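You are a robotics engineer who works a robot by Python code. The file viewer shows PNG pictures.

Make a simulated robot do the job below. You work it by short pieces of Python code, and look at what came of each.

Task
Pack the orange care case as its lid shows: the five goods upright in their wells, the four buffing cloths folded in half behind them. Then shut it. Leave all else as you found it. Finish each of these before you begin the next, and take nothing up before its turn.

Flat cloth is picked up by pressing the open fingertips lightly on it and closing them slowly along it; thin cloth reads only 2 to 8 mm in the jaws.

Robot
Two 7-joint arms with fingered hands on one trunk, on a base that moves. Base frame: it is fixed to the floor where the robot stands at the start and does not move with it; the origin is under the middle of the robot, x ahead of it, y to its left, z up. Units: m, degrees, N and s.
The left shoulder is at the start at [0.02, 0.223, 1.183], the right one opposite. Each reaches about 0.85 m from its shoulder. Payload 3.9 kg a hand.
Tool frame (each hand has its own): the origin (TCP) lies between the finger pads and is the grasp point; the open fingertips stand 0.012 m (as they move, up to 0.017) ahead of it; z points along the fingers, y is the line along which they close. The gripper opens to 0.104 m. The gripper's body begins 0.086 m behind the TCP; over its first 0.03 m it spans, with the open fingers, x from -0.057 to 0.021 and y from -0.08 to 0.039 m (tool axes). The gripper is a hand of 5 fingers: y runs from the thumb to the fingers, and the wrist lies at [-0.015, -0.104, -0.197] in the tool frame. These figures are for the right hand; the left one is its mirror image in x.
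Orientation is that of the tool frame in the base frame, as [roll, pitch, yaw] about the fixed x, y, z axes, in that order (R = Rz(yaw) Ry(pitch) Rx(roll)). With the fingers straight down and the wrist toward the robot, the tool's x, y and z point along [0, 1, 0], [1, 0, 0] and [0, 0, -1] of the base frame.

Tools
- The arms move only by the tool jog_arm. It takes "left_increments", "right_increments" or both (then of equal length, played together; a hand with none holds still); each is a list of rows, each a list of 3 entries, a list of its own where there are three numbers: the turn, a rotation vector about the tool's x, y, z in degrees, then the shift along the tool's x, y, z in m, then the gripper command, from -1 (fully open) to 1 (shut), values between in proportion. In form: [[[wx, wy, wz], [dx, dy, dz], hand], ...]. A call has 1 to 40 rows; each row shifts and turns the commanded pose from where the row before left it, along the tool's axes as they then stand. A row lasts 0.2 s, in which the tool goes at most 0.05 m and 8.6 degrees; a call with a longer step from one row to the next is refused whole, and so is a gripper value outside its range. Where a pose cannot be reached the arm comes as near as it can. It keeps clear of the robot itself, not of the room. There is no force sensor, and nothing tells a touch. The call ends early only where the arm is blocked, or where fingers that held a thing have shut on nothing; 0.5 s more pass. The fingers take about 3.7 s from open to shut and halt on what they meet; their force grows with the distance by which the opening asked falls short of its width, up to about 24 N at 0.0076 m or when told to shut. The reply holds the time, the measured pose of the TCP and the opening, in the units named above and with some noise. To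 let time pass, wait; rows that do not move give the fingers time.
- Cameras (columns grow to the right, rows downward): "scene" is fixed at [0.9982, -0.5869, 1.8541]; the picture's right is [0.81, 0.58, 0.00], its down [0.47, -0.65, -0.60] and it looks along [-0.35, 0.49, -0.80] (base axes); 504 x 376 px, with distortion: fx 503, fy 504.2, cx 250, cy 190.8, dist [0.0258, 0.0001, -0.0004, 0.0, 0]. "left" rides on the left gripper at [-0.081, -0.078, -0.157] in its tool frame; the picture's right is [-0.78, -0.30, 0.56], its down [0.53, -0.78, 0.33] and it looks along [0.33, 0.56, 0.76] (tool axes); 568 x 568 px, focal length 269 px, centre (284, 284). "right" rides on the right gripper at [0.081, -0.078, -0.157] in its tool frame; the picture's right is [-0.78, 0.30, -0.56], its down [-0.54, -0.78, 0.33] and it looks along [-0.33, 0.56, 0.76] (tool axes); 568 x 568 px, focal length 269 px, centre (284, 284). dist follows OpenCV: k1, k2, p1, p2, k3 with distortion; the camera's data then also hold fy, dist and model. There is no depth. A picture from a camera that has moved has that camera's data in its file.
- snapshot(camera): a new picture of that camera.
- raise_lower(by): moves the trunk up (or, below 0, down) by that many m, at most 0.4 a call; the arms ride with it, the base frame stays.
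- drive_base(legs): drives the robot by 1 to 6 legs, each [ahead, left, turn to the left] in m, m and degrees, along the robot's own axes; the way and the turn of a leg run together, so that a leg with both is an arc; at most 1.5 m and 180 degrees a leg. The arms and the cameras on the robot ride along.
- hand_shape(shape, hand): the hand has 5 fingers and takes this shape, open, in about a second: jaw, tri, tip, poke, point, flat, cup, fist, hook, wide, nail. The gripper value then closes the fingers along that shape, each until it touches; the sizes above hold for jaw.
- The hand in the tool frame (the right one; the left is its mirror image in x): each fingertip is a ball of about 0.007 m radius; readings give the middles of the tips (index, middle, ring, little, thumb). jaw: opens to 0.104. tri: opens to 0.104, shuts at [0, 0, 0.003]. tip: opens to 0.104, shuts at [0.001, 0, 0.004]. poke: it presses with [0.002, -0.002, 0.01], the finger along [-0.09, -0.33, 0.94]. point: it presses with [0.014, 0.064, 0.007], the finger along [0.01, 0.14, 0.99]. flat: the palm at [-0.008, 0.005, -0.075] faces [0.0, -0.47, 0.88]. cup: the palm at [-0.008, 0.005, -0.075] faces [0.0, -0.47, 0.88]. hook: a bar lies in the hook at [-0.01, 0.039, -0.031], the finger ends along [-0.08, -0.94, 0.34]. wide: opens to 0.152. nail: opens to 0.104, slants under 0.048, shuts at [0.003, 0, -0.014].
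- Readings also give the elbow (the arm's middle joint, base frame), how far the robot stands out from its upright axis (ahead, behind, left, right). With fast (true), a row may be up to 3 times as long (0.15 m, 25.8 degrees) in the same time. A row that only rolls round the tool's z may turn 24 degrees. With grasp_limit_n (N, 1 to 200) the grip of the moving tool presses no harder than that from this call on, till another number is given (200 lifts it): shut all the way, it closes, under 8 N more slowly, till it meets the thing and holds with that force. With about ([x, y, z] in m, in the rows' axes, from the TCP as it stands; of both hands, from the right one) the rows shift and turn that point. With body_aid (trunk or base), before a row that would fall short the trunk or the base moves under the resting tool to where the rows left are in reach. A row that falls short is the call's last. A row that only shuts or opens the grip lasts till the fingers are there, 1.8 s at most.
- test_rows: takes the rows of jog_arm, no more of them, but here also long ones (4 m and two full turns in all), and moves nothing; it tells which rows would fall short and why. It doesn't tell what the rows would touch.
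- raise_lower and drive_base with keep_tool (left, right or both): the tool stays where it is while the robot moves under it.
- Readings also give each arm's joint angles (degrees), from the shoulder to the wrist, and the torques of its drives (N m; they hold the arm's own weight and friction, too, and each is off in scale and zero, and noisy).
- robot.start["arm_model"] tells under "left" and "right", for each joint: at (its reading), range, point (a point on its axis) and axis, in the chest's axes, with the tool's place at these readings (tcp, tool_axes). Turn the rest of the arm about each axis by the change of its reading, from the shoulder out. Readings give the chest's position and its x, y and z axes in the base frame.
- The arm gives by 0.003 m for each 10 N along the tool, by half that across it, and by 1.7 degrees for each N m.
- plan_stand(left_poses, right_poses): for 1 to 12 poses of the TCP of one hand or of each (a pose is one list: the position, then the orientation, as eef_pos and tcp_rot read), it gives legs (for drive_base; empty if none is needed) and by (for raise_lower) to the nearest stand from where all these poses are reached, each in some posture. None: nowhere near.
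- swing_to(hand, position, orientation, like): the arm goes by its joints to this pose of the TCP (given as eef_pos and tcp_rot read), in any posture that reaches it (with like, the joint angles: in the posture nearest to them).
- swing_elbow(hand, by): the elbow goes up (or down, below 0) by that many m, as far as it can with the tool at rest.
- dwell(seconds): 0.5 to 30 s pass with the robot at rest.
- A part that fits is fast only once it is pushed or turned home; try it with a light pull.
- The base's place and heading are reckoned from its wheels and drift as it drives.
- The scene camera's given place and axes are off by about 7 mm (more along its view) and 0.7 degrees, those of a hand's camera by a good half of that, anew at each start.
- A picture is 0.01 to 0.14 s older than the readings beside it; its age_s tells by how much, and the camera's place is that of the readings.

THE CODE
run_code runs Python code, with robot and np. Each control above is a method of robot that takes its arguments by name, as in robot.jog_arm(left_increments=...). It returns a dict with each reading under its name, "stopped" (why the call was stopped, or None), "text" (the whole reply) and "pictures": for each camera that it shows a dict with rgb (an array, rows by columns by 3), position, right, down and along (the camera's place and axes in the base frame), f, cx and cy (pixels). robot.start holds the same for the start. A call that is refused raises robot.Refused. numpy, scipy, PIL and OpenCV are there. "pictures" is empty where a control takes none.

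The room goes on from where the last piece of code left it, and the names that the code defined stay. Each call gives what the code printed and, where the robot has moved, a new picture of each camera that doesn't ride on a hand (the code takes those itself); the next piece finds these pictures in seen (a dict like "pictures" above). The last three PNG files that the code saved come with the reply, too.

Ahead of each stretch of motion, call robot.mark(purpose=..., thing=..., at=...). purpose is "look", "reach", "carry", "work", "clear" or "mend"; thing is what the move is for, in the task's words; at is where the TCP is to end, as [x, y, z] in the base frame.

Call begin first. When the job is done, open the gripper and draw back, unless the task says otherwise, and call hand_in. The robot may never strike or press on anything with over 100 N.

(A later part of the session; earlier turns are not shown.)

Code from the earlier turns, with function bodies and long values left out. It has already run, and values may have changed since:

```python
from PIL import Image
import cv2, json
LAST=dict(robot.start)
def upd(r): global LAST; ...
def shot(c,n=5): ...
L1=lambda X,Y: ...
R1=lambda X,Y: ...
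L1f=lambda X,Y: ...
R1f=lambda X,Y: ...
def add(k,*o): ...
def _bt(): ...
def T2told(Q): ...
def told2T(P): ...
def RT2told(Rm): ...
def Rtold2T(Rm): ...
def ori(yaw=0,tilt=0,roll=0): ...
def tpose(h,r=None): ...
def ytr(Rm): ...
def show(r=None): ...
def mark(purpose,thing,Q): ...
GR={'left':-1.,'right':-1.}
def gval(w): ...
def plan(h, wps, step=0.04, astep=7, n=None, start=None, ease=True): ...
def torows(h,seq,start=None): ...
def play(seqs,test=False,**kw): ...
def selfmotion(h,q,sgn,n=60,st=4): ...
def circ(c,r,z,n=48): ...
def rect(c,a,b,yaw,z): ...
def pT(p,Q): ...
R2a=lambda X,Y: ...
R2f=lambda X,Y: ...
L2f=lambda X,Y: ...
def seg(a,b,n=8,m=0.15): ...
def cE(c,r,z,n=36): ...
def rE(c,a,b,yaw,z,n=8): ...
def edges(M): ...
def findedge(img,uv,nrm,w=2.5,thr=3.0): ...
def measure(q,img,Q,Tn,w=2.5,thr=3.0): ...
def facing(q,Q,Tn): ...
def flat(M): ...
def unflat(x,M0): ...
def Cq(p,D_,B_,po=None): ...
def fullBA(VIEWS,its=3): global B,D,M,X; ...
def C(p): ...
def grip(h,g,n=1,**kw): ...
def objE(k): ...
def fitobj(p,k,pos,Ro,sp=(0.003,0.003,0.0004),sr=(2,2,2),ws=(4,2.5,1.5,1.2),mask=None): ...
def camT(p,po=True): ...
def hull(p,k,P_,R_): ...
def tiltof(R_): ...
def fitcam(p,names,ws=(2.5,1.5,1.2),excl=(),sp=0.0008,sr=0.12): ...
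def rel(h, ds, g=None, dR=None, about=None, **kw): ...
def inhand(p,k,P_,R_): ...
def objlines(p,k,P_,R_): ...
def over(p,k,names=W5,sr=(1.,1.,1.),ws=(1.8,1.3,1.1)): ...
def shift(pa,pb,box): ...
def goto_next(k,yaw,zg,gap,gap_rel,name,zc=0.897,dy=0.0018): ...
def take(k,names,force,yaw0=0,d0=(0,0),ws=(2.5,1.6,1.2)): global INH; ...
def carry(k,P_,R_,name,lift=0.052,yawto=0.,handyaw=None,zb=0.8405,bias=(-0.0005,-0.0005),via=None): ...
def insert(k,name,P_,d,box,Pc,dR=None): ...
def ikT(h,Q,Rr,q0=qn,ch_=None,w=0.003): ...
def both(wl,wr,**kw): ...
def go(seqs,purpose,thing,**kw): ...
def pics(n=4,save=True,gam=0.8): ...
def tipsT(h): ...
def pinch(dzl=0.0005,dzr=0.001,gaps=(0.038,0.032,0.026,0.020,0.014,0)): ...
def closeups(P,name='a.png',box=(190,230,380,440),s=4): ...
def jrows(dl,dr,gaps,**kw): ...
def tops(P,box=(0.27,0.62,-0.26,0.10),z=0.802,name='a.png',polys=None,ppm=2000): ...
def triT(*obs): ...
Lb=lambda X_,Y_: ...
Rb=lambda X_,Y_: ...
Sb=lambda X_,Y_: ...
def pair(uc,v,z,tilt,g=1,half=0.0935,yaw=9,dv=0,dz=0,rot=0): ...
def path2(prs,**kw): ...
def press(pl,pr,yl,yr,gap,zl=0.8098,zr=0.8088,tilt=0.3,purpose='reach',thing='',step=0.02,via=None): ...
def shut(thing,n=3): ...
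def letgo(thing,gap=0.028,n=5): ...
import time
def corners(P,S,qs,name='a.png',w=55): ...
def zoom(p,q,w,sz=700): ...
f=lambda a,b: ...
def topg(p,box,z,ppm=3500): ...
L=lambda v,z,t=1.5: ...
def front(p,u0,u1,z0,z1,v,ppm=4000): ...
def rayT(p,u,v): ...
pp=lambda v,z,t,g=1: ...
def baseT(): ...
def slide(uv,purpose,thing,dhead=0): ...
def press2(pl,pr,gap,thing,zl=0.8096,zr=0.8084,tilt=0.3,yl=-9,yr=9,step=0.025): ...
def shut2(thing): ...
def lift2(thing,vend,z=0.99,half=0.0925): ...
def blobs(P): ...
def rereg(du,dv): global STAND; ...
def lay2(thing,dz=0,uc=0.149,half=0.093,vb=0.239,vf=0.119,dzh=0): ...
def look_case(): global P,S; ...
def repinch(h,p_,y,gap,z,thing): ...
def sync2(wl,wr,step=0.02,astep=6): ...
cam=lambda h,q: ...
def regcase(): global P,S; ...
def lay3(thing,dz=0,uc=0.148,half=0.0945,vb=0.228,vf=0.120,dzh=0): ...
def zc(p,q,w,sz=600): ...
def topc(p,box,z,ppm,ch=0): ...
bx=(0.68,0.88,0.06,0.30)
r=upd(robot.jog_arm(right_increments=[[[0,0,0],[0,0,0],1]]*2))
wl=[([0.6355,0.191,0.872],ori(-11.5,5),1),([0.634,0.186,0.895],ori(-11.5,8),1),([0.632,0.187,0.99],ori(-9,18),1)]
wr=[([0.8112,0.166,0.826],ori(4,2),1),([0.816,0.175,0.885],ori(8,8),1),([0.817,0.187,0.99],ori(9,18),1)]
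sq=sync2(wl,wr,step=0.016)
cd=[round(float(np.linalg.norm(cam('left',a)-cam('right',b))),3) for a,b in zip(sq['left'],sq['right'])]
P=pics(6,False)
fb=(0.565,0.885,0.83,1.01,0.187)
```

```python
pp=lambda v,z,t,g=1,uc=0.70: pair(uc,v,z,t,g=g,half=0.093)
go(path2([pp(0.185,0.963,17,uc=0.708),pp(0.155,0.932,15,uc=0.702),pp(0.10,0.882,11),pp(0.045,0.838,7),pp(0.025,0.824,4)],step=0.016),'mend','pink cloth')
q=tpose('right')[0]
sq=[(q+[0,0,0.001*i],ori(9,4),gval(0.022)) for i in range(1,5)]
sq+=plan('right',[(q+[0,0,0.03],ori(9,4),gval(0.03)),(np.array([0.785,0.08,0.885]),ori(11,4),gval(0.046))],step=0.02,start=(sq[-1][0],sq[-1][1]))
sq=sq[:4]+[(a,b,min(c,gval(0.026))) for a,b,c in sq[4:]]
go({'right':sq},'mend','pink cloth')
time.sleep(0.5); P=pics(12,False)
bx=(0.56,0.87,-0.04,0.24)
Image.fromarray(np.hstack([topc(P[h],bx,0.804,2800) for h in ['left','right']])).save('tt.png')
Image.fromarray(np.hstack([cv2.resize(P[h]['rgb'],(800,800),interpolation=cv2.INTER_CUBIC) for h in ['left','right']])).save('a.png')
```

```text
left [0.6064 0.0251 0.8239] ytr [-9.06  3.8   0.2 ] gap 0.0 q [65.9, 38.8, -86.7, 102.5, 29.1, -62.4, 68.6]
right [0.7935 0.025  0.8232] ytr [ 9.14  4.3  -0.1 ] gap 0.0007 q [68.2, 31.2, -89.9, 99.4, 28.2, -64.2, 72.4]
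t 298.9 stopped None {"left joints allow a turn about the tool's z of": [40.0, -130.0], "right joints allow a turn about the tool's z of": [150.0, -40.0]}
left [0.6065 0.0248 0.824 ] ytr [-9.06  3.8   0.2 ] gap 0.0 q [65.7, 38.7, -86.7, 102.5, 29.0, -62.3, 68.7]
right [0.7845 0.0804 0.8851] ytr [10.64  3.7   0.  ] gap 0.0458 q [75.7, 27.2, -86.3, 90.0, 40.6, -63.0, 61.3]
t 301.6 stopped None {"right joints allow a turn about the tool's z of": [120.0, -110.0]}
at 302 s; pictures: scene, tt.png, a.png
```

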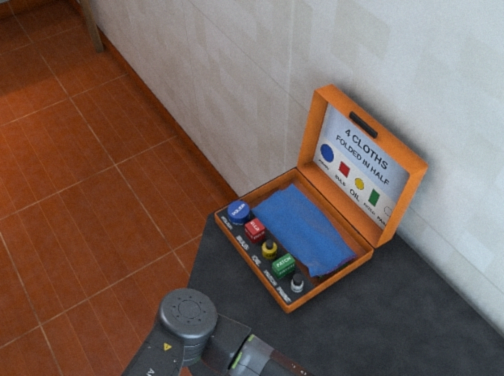

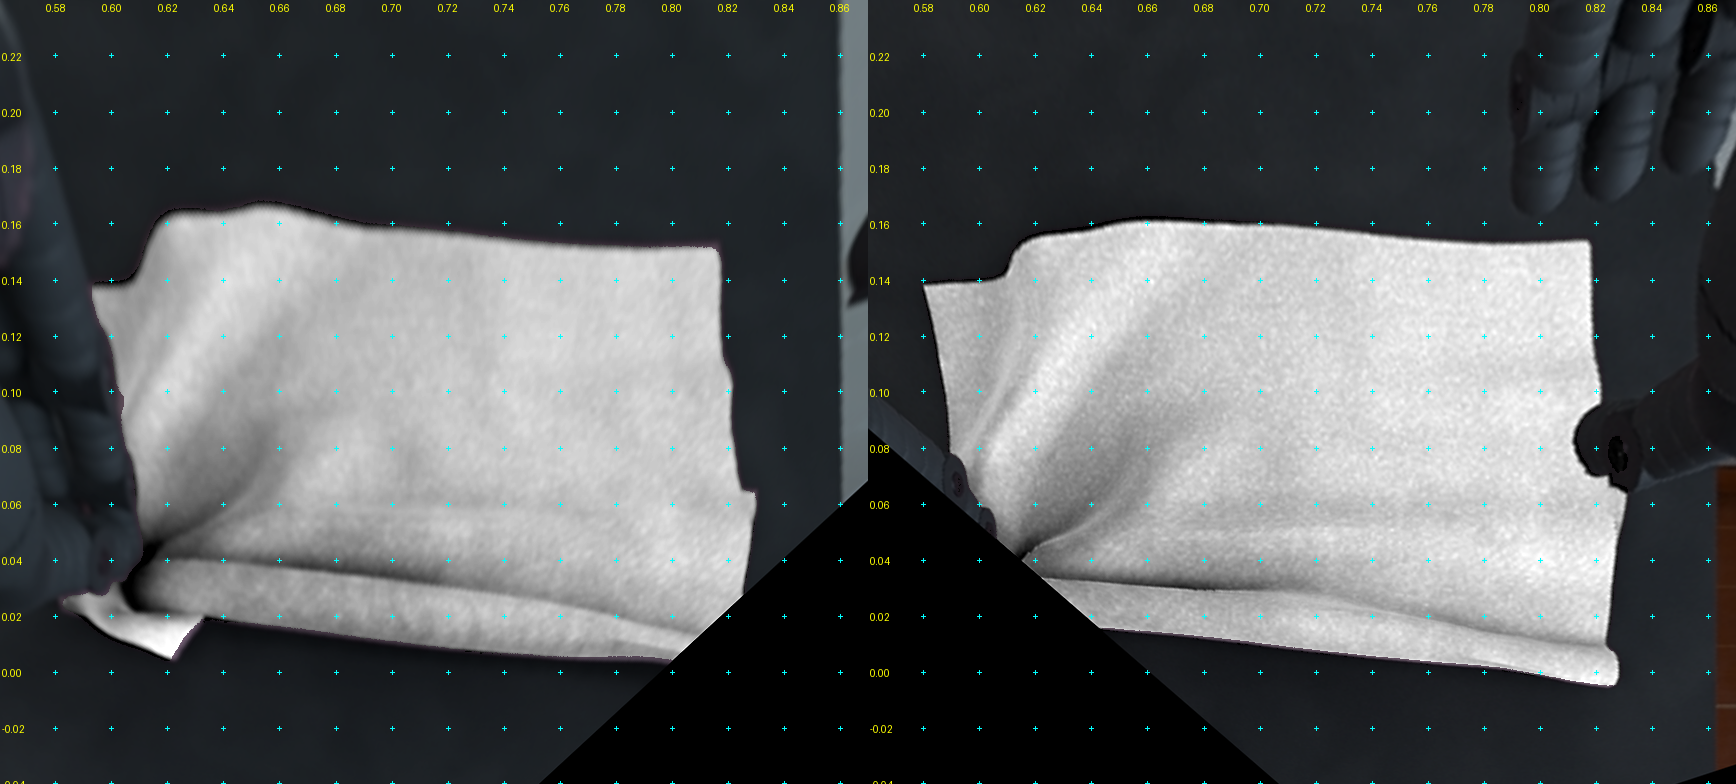

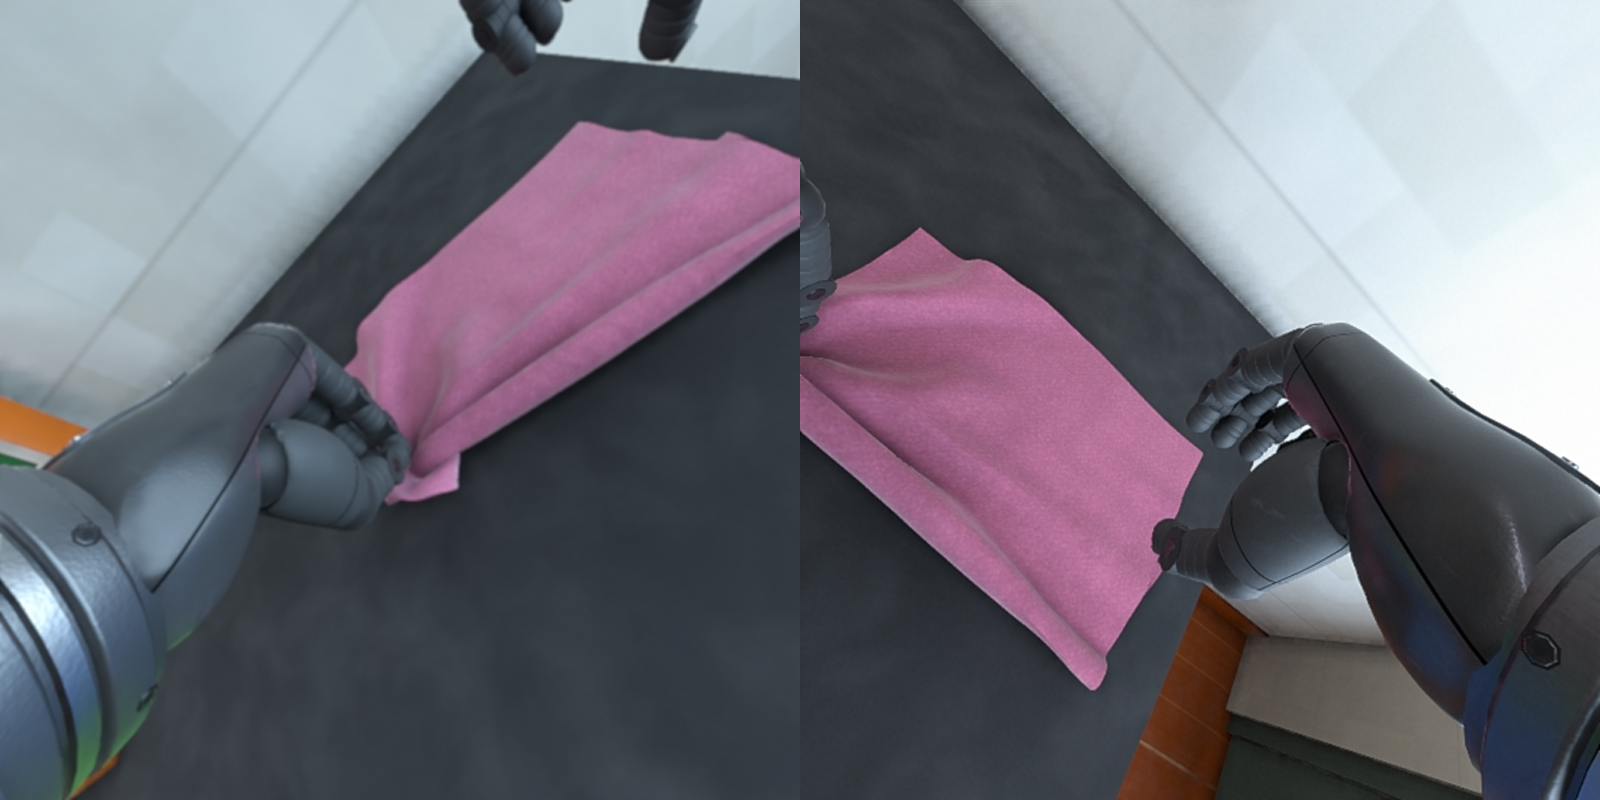

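```python
p_=(0.787,0.1255); y=3; g=gval(0.054)
sq=plan('right',[([*p_,0.832],ori(y,1),g)],step=0.02)+[(np.array([*p_,zz]),ori(y,1.0),g) for zz in (0.822,0.815,0.811,0.8076)]
r=go({'right':sq},'mend','pink cloth'); print(tipsT('right'))
mark('mend','pink cloth',tpose('right')[0]); r=upd(robot.jog_arm(right_increments=[[[0,0,0],[0,0,0],1]]*2)); GR['right']=1.; show()
print(np.array(LAST['right_fingertips']))
P=pics(12,False)
Image.fromarray(np.hstack([topc(P[h],bx,0.804,2800) for h in ['left','right']])).save('tt.png')
Image.fromarray(np.hstack([cv2.resize(P[h]['rgb'],(800,800),interpolation=cv2.INTER_CUBIC) for h in ['left','right']])).save('a.png')
```

```text
left [0.6061 0.0245 0.8244] ytr [-9.06  3.9   0.2 ] gap 0.0 q [65.9, 38.8, -86.7, 102.6, 29.1, -62.4, 68.6]
right [0.7866 0.1258 0.8103] ytr [3.44 1.   0.3 ] gap 0.0528 q [71.2, 17.8, -87.9, 68.3, 39.8, -55.9, 61.4]
t 303.9 stopped None {"right joints allow a turn about the tool's z of": [70.0, -80.0]}
[[0.7782 0.1593 0.8065]
 [0.7952 0.1603 0.807 ]
 [0.8129 0.1619 0.811 ]
 [0.8272 0.1646 0.8218]
 [0.7885 0.0912 0.8069]]
left [0.6065 0.0246 0.8243] ytr [-9.06  3.8   0.2 ] gap 0.0 q [65.9, 38.8, -86.6, 102.6, 29.1, -62.4, 68.6]
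right [0.7869 0.1264 0.8099] ytr [3.34 1.4  0.  ] gap 0.0 q [71.2, 17.7, -88.0, 68.4, 39.1, -56.0, 61.7]
t 307.2 stopped None {"right joints allow a turn about the tool's z of": [70.0, -80.0]}
[[ 0.0047 -0.0046  0.0015]
 [-0.0065 -0.0015  0.0033]
 [-0.0275 -0.0002 -0.0003]
 [-0.0417  0.0018 -0.0123]
 [ 0.0003 -0.0117  0.0009]]
at 307 s; pictures: scene, tt.png, a.png
```

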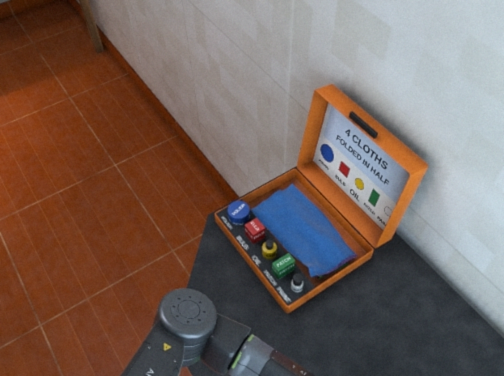

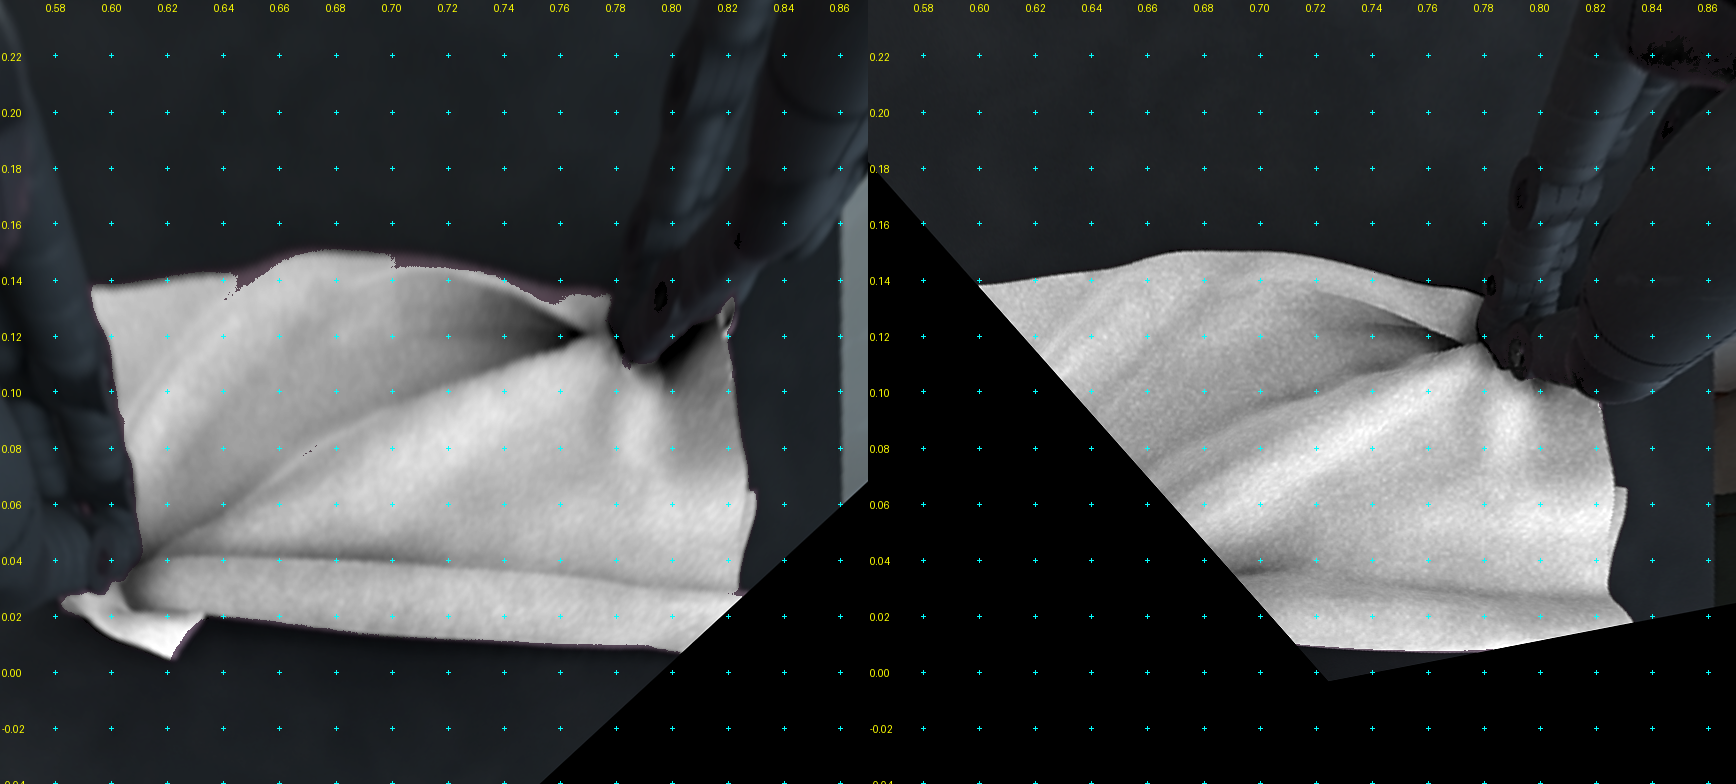

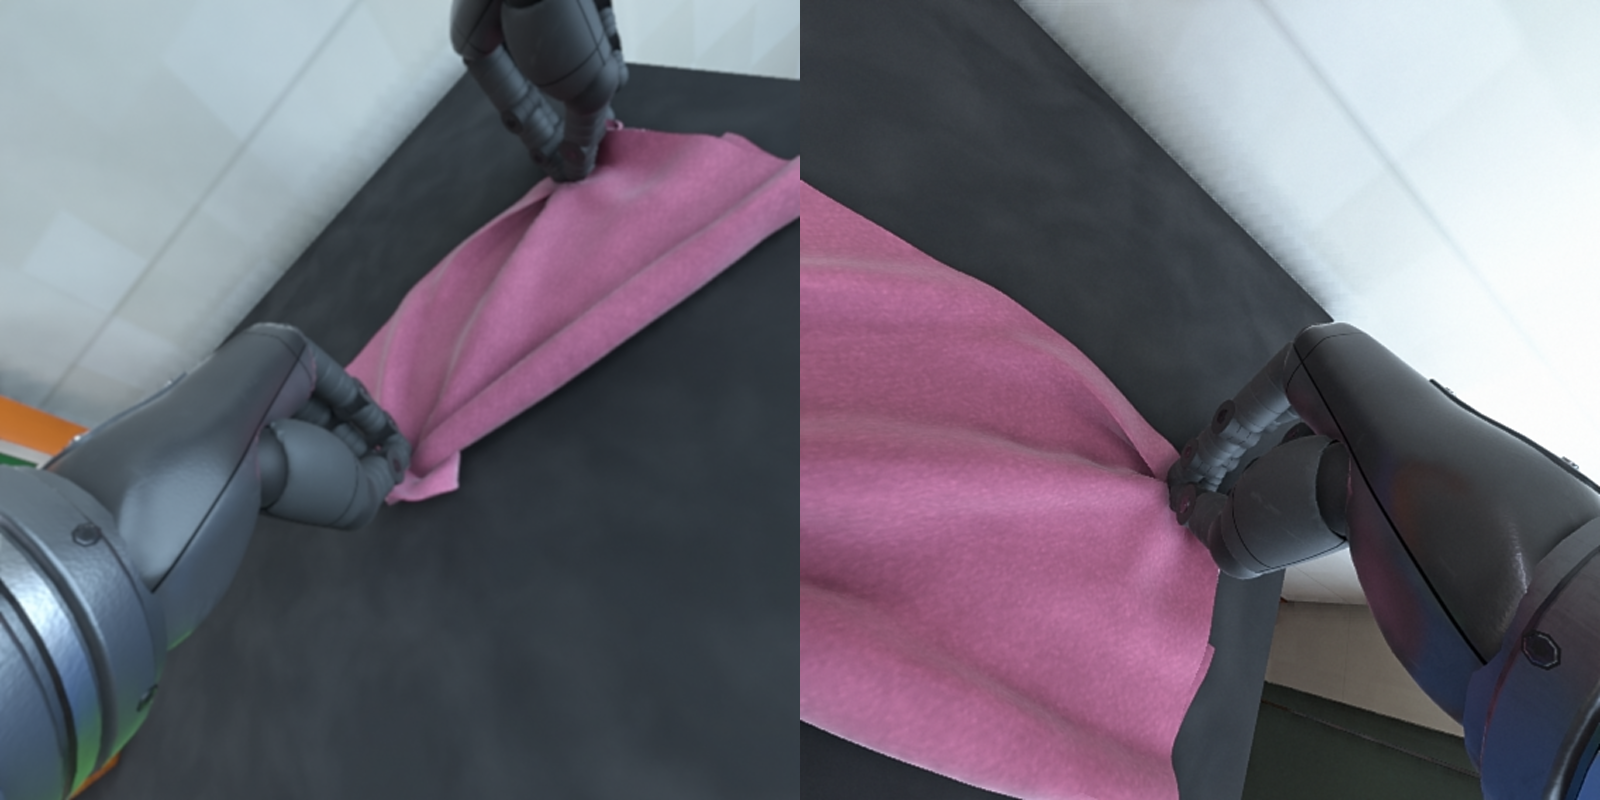

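```python
w=[([0.787,0.122,0.828],ori(3,2),1),([0.787,0.085,0.872],ori(4,4),1),([0.785,0.02,0.908],ori(5,5),1),([0.778,-0.03,0.902],ori(5,5),1),([0.772,-0.062,0.886],ori(5,5),1)]
sq=plan('right',w,step=0.016)
pl=tpose('left')
print([round(float(np.linalg.norm(a[0]-pl[0])),3) for a in sq]); print([round(float(np.linalg.norm(cam('left',pl)-cam('right',b))),3) for b in sq])
go({'right':sq},'mend','pink cloth')
time.sleep(0.5); P=pics(12,False)
bx=(0.56,0.87,-0.12,0.18)
Image.fromarray(np.hstack([topc(P[h],bx,0.804,2800) for h in ['left','right']])).save('tt.png')
Image.fromarray(np.hstack([cv2.resize(P[h]['rgb'],(800,800),interpolation=cv2.INTER_CUBIC) for h in ['left','right']])).save('a.png')
```

```text
[0.207, 0.205, 0.202, 0.2, 0.197, 0.196, 0.195, 0.196, 0.196, 0.197, 0.197, 0.197, 0.196, 0.196, 0.196, 0.196, 0.197, 0.197]
[0.12, 0.115, 0.108, 0.101, 0.095, 0.09, 0.087, 0.087, 0.088, 0.09, 0.091, 0.091, 0.093, 0.096, 0.1, 0.103, 0.106, 0.107]
left [0.6064 0.0249 0.824 ] ytr [-9.06  3.8   0.2 ] gap 0.0 q [65.8, 38.7, -86.7, 102.4, 29.1, -62.3, 68.6]
right [ 0.7721 -0.0625  0.884 ] ytr [ 5.04  4.6  -0.3 ] gap 0.0 q [71.5, 31.1, -90.0, 120.3, 28.1, -85.8, 85.2]
t 311.2 stopped None {"right joints allow a turn about the tool's z of": [90.0, -240.0]}
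at 311 s; pictures: scene, tt.png, a.png
```

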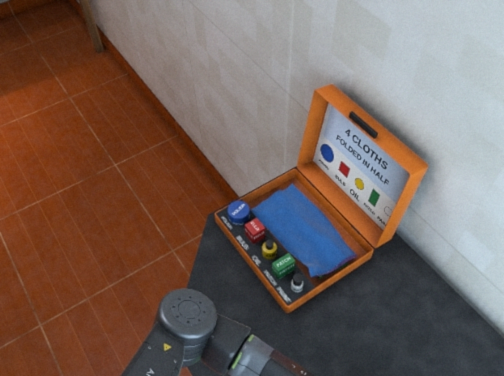

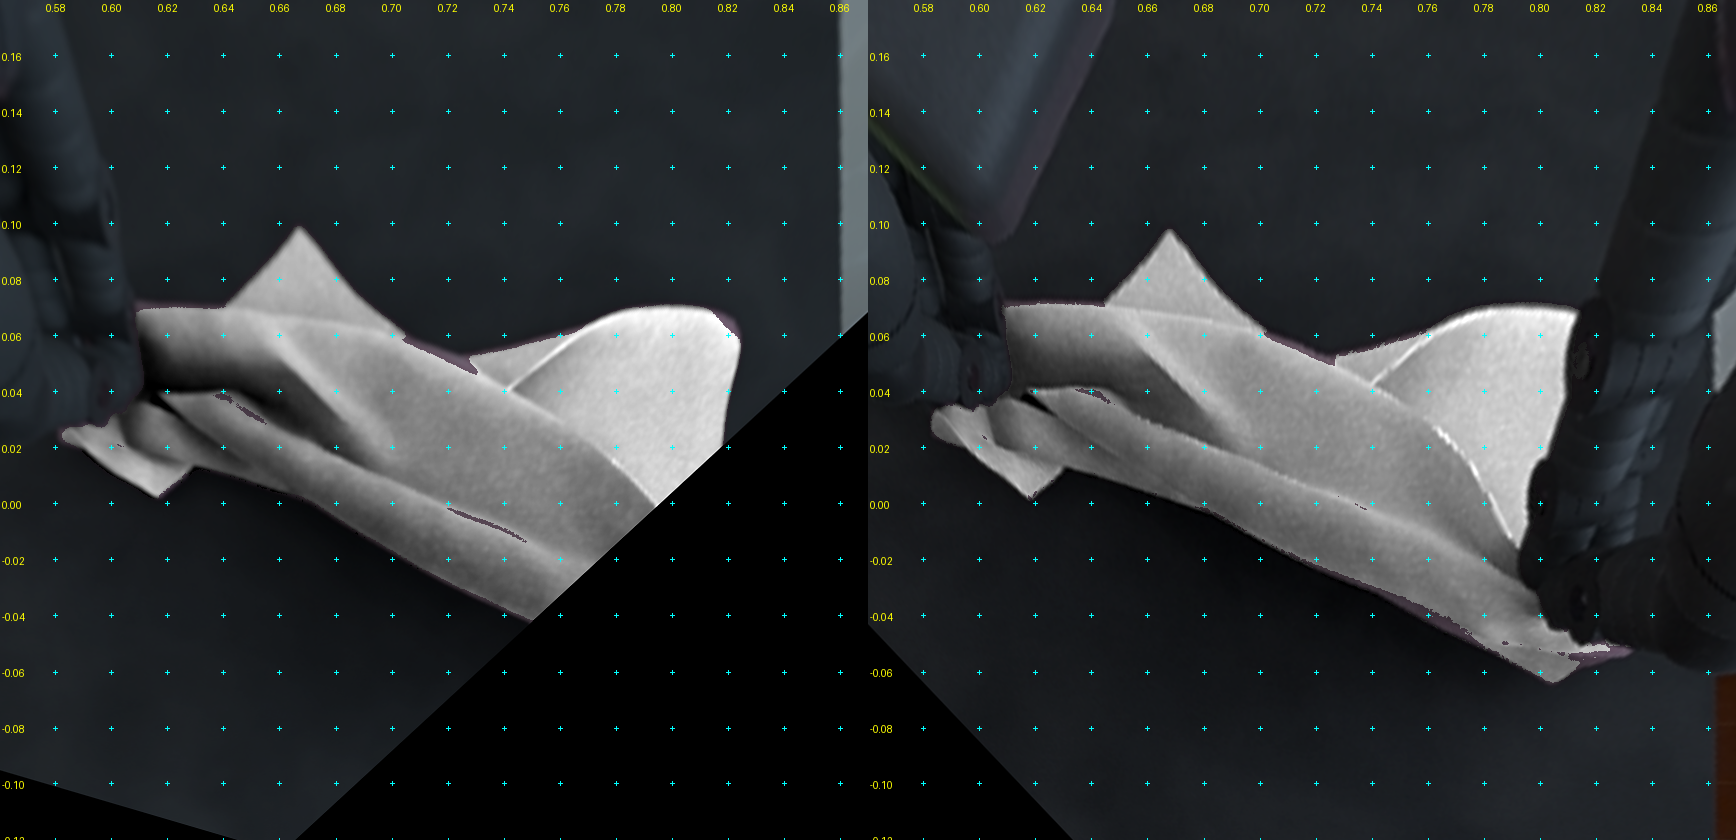

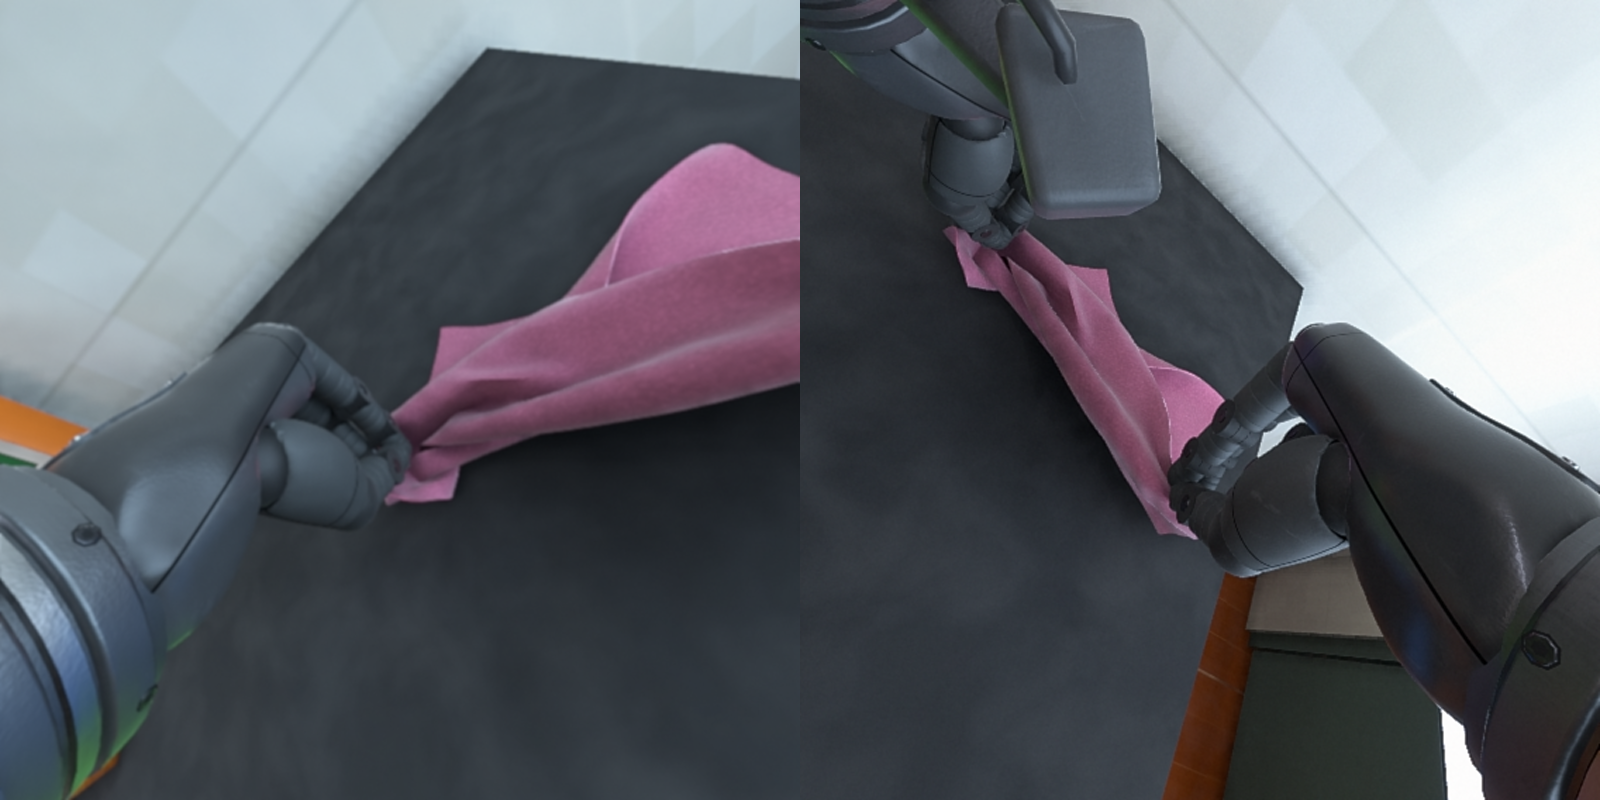

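```python
w=[([0.780,-0.035,0.878],ori(8,5),1),([0.789,0.0,0.858],ori(12,5),1),([0.795,0.028,0.834],ori(13,5),1)]
sq=plan('right',w,step=0.013)
pl=tpose('left')
print([round(float(np.linalg.norm(a[0]-pl[0])),3) for a in sq]); cd=[round(float(np.linalg.norm(cam('left',pl)-cam('right',b))),3) for b in sq]; print(cd); assert min(cd)>0.05
go({'right':sq},'mend','pink cloth')
time.sleep(0.5); P=pics(12,False)
Image.fromarray(np.hstack([topc(P[h],bx,0.806,2800) for h in ['left','right']])).save('tt.png')
Image.fromarray(np.hstack([cv2.resize(P[h]['rgb'],(800,800),interpolation=cv2.INTER_CUBIC) for h in ['left','right']])).save('a.png')
```

```text
[0.195, 0.193, 0.192, 0.19, 0.189, 0.188, 0.187, 0.187, 0.188, 0.189, 0.189]
[0.102, 0.096, 0.09, 0.085, 0.079, 0.074, 0.071, 0.067, 0.065, 0.064, 0.064]
left [0.6065 0.0248 0.824 ] ytr [-9.06  3.8   0.3 ] gap 0.0 q [65.8, 38.7, -86.7, 102.5, 29.1, -62.4, 68.6]
right [0.7945 0.0284 0.8344] ytr [12.94  5.1   0.1 ] gap 0.0 q [70.3, 32.7, -91.0, 100.1, 30.2, -60.5, 69.4]
t 314.0 stopped None {"right joints allow a turn about the tool's z of": [140.0, -40.0]}
at 314 s; pictures: scene, tt.png, a.png
```

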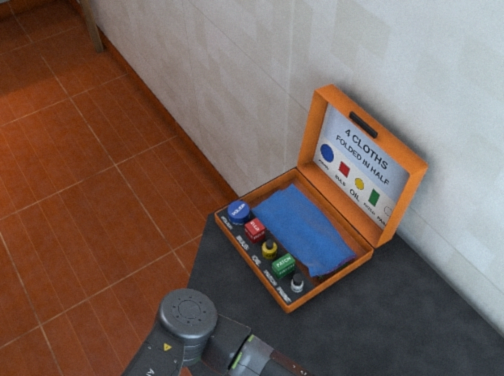

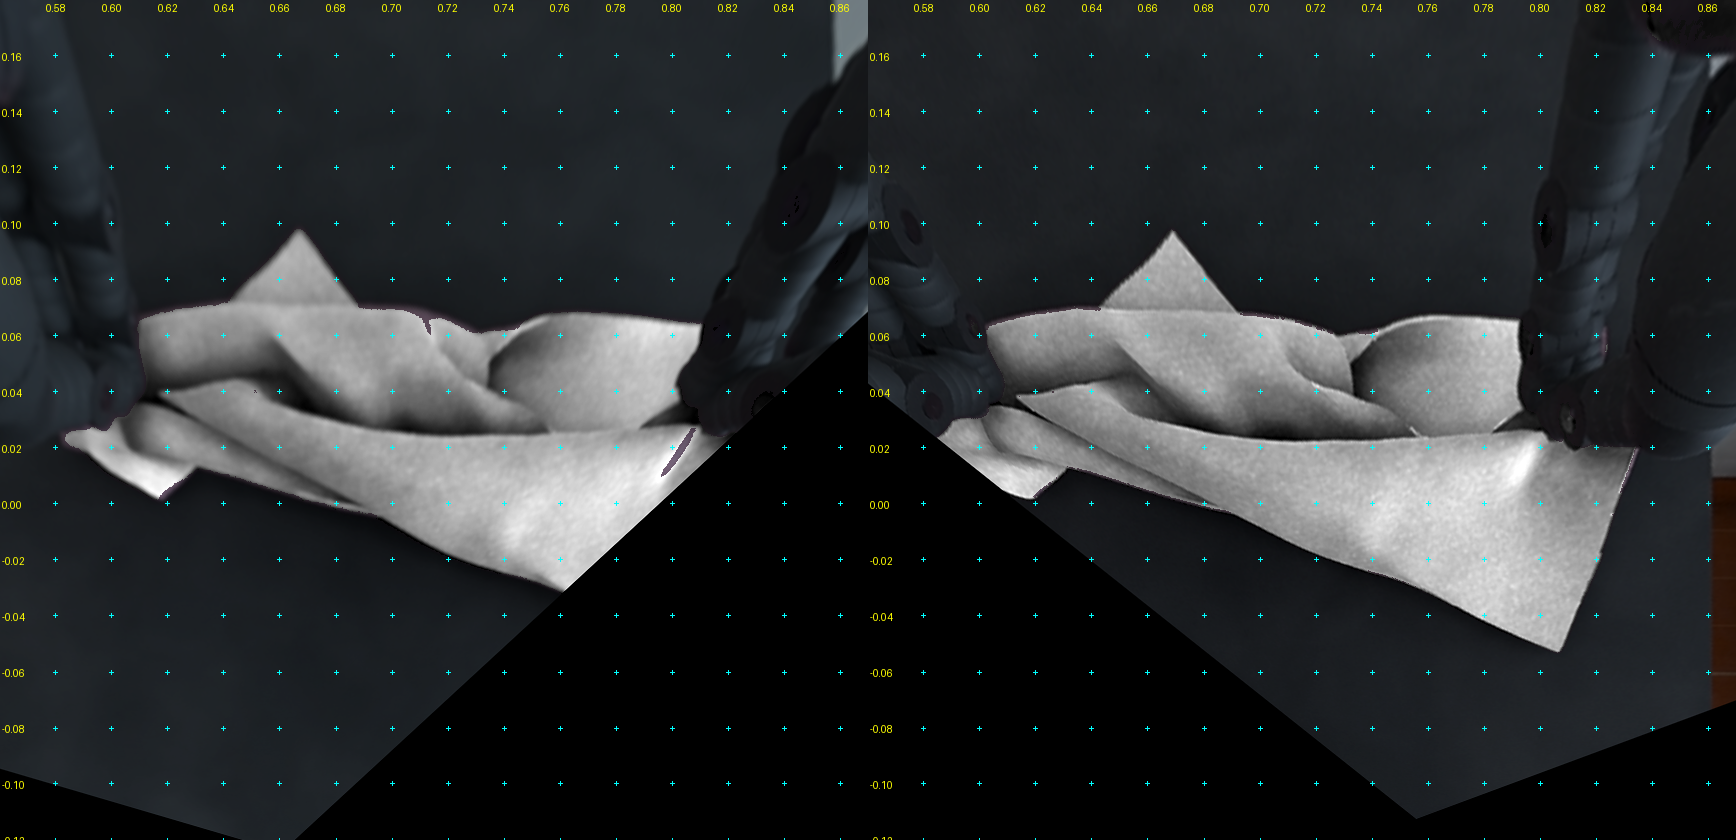

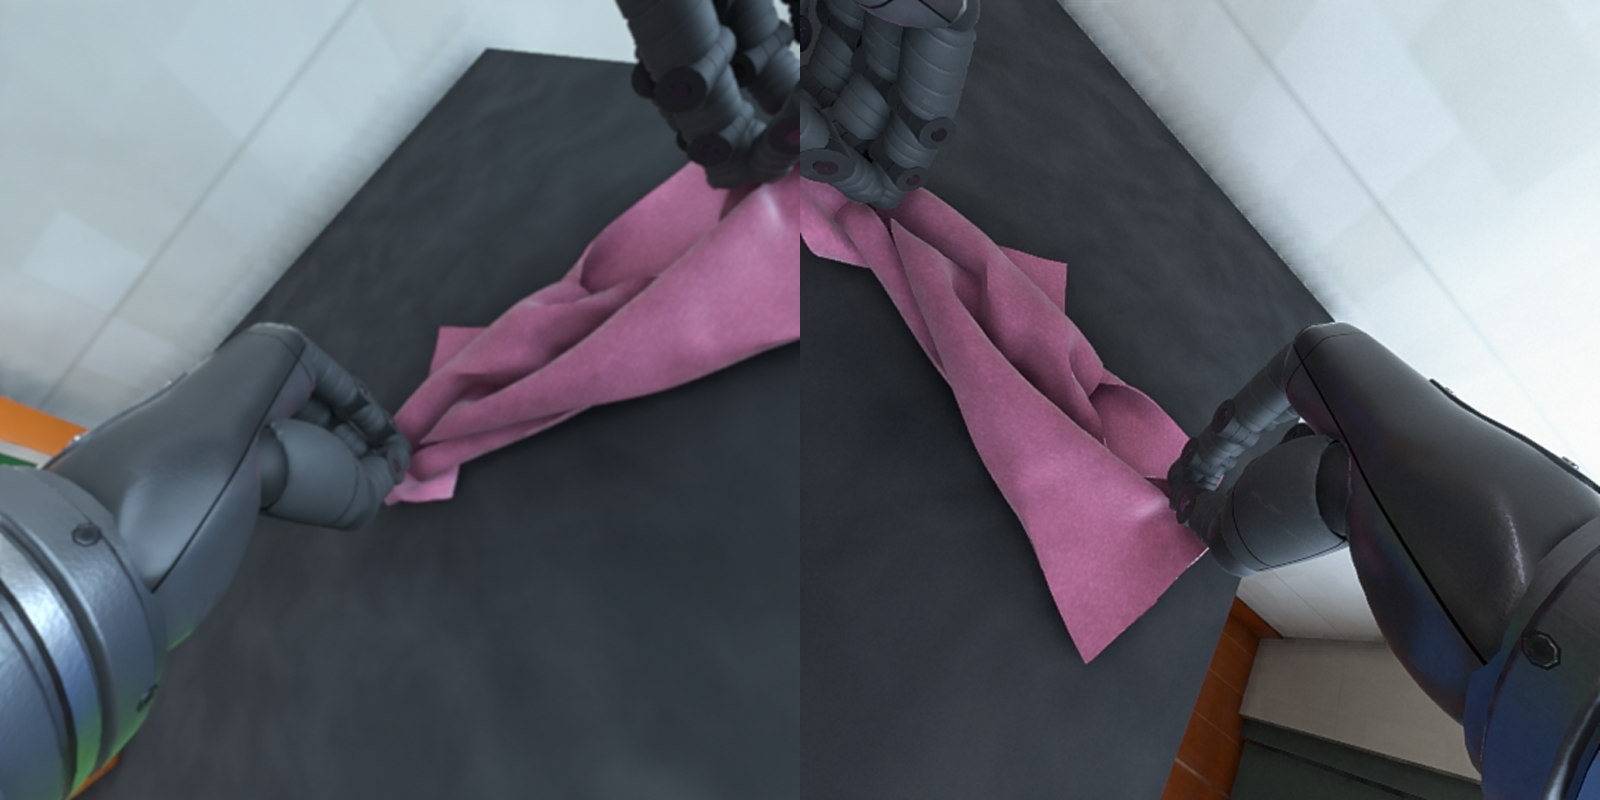

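```python
q=tpose('right')[0]; ql=tpose('left')[0]; g=gval(0.039); p_=(0.7875,-0.0255); y=-14
sr=[(q+[0,0.001*i,0.0005*i],ori(13,5),gval(0.022)) for i in range(1,5)]
sl=[(ql,ori(-9-2.5*i,4),1) for i in range(1,5)]
a=plan('right',[(q+[0,0.002,0.022],ori(11,5),g),(np.array([0.791,-0.005,0.858]),ori(-2,3),g),(np.array([*p_,0.836]),ori(y,0.8),g)],step=0.014,astep=5,start=(sr[-1][0],sr[-1][1]))
sr+=[(x,R_,g) for x,R_,_ in a]+[(np.array([*p_,zz]),ori(y,0.6),g) for zz in (0.824,0.816,0.811,0.8078)]
sl+=[(ql,ori(max(-31,-19-2.4*i),4),1) for i in range(1,len(sr)-3)]
cd=[round(float(np.linalg.norm(cam('left',a)-cam('right',b))),3) for a,b in zip(sl,sr)]; print(cd); assert min(cd)>0.052
r=go({'left':sl,'right':sr},'mend','pink cloth'); print(tipsT('right'))
P0=pics(6,False)
mark('mend','pink cloth',tpose('right')[0]); r=upd(robot.jog_arm(right_increments=[[[0,0,0],[0,0,0],1]]*2)); GR['right']=1.; show()
print(np.array(LAST['right_fingertips']))
P=pics(12,False)
Image.fromarray(np.hstack([topc(p,bx,0.806,2800) for p in (P0['right'],P['right'])])).save('tt.png')
Image.fromarray(np.hstack([cv2.resize(P[h]['rgb'],(800,800),interpolation=cv2.INTER_CUBIC) for h in ['left','right']])).save('a.png')
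```

```text
[0.069, 0.073, 0.078, 0.083, 0.089, 0.094, 0.093, 0.089, 0.086, 0.08, 0.071, 0.065, 0.062, 0.06, 0.06, 0.061, 0.061]
left [0.6061 0.0249 0.824 ] ytr [-30.86   4.2   -0.1 ] gap 0.0 q [70.4, 43.0, -91.6, 99.0, 44.2, -42.4, 42.9]
right [ 0.7872 -0.0254  0.8104] ytr [-13.96   0.7    0.3 ] gap 0.0392 q [65.2, 25.3, -90.6, 103.6, 25.9, -87.0, 96.2]
t 317.9 stopped None {"left joints allow a turn about the tool's z of": [20.0, -160.0], "right joints allow a turn about the tool's z of": [100.0, -70.0]}
[[ 0.7874  0.0015  0.8073]
 [ 0.8036 -0.0025  0.8079]
 [ 0.8196 -0.0058  0.8106]
 [ 0.8366 -0.0079  0.823 ]
 [ 0.7799 -0.0524  0.8071]]
left [0.6059 0.0252 0.8244] ytr [-30.86   4.2   -0.1 ] gap 0.0 q [70.5, 43.1, -91.6, 99.1, 44.1, -42.4, 43.0]
right [ 0.7874 -0.0241  0.8111] ytr [-13.96   1.     0.4 ] gap 0.0 q [65.3, 25.4, -90.6, 103.6, 25.6, -87.0, 96.3]
t 320.7 stopped None {"right joints allow a turn about the tool's z of": [100.0, -70.0]}
[[ 0.0074  0.0049  0.0048]
 [-0.0112  0.0047  0.0041]
 [-0.027  -0.0005  0.0016]
 [-0.0428  0.0017 -0.0119]
 [ 0.0007 -0.0089  0.0042]]
at 321 s; pictures: scene, tt.png, a.png
```

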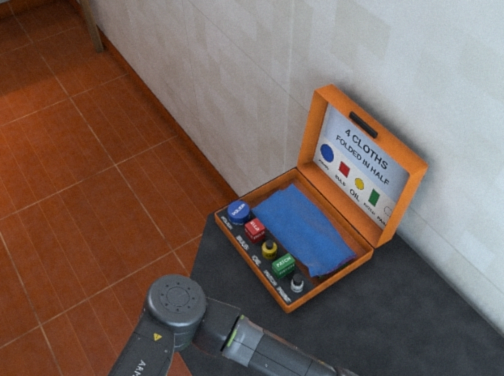

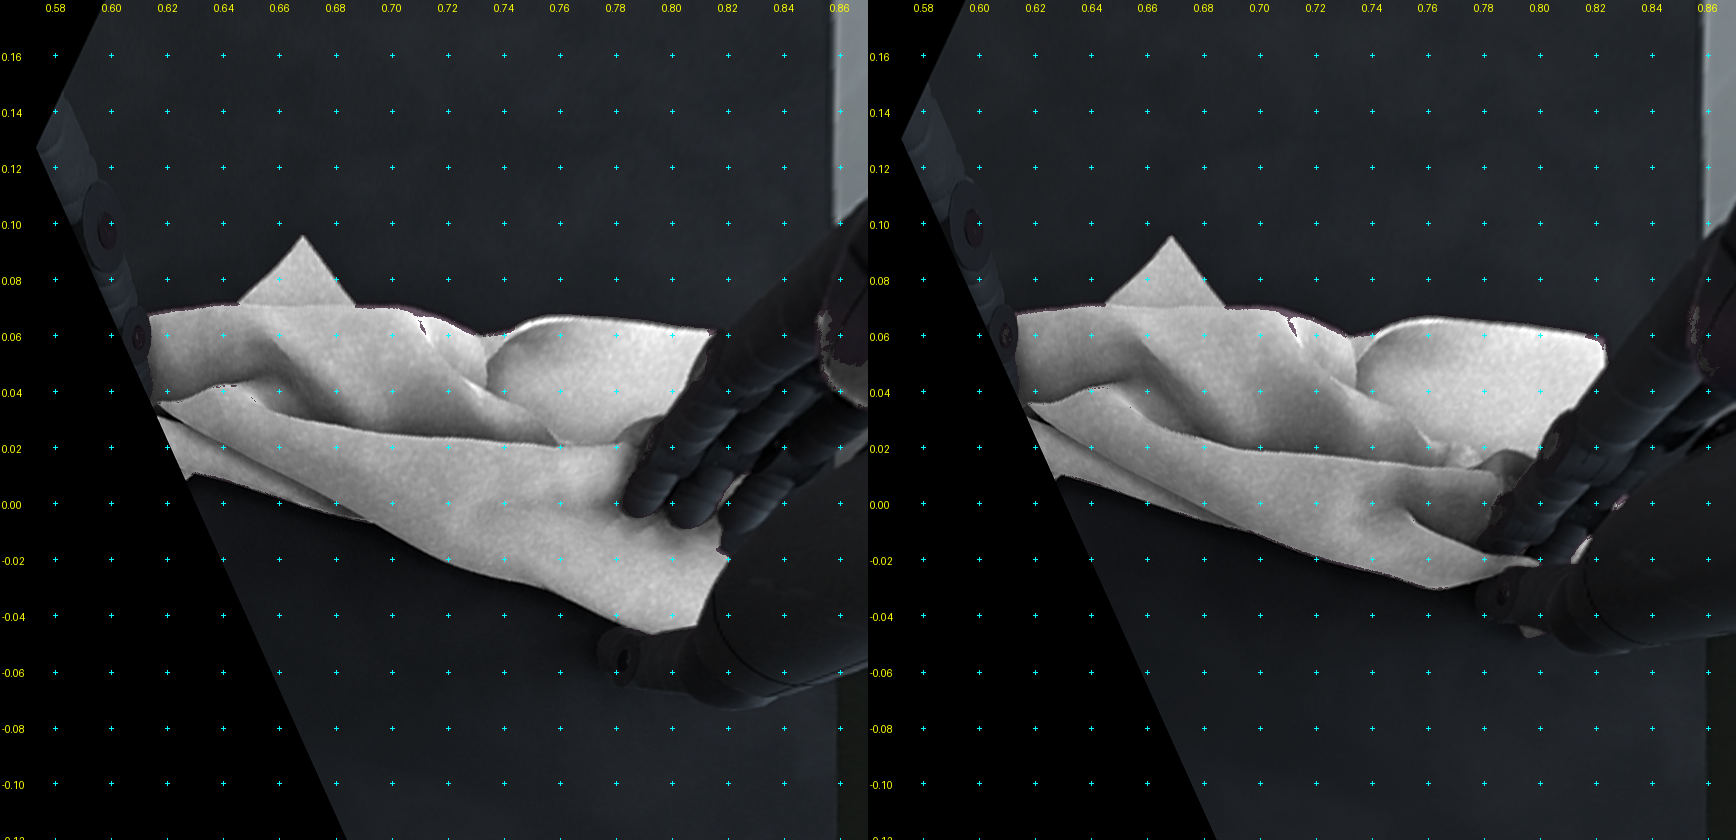

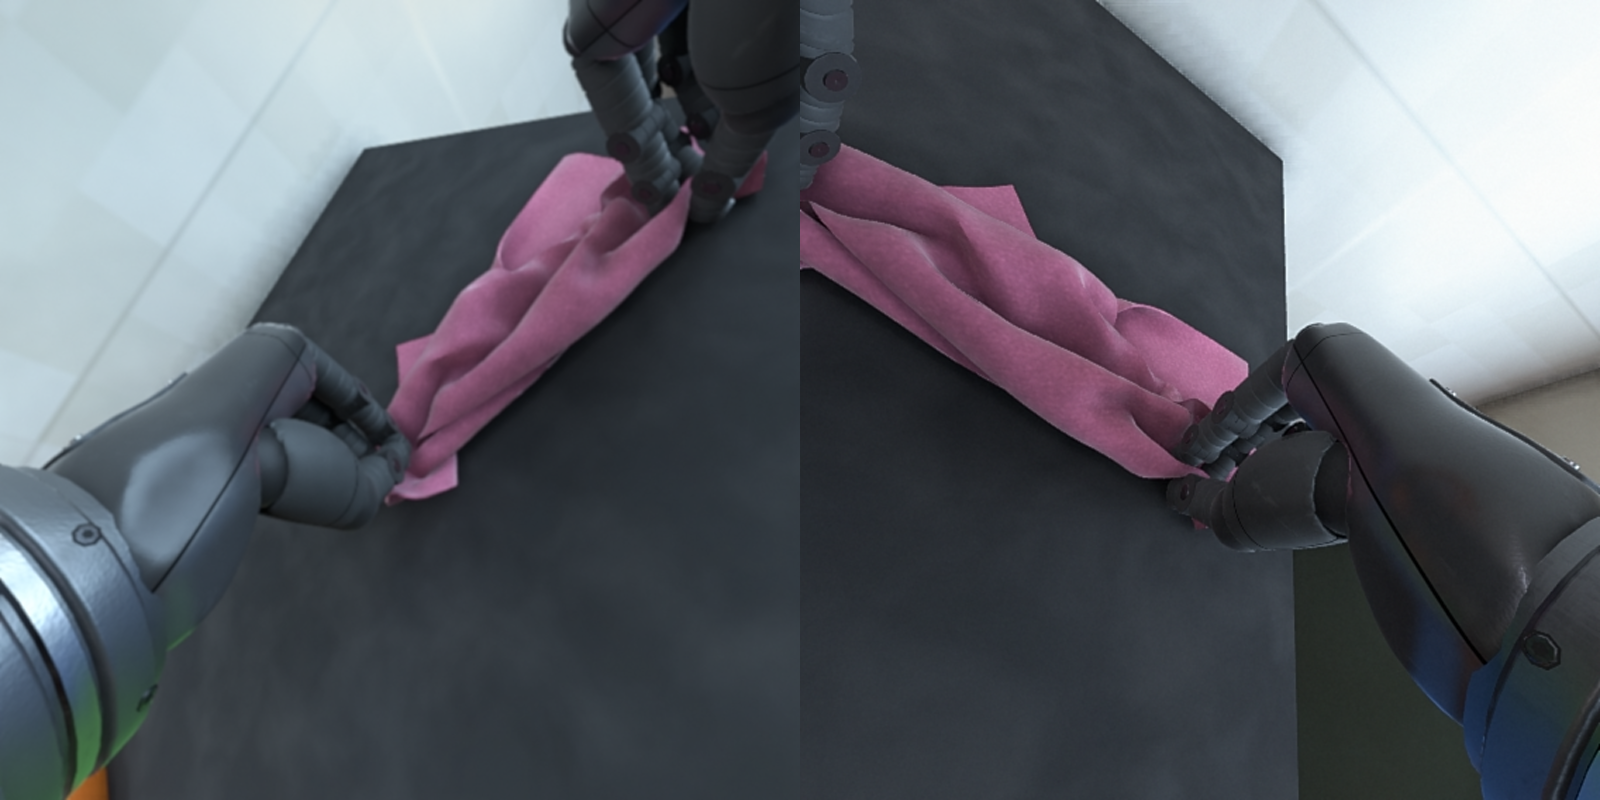

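```python
wl=[([0.606,0.025,0.832],ori(-30.5,5),1),([0.609,0.04,0.90],ori(-24,9),1),([0.618,0.10,0.975],ori(-13,15),1),([0.624,0.165,0.995],ori(-9,19),1)]
wr=[([0.7865,-0.023,0.828],ori(-13,3),1),([0.791,0.006,0.90],ori(-6,9),1),([0.803,0.09,0.975],ori(5,15),1),([0.810,0.165,0.995],ori(9,19),1)]
sq=sync2(wl,wr,step=0.02)
cd=[round(float(np.linalg.norm(cam('left',a)-cam('right',b))),3) for a,b in zip(sq['left'],sq['right'])]; print(cd); assert min(cd)>0.05
go(sq,'carry','pink cloth')
time.sleep(2)
P=pics(8,False)
fb=(0.56,0.88,0.83,1.01,0.165)
Image.fromarray(np.vstack([front(P['left'],*fb),front(P['right'],*fb)])).save('tt.png')
Image.fromarray(np.hstack([cv2.resize(P[h]['rgb'],(800,800),interpolation=cv2.INTER_CUBIC) for h in ['left','right']])).save('a.png')
```

```text
[0.06, 0.059, 0.058, 0.058, 0.058, 0.058, 0.059, 0.059, 0.06, 0.06, 0.061, 0.062, 0.063, 0.063, 0.064, 0.065, 0.065]
left [0.6241 0.1651 0.995 ] ytr [-9.06 18.8   0.2 ] gap 0.0 q [81.8, 31.1, -80.8, 86.2, 36.1, -57.0, 58.3]
right [0.8097 0.1651 0.99  ] ytr [ 8.94 18.7   0.1 ] gap 0.0 q [82.9, 28.5, -83.3, 84.3, 36.2, -55.8, 59.9]
t 324.8 stopped None {"left joints allow a turn about the tool's z of": [100.0, -110.0], "right joints allow a turn about the tool's z of": [110.0, -100.0]}
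at 325 s; pictures: scene, tt.png, a.png
```

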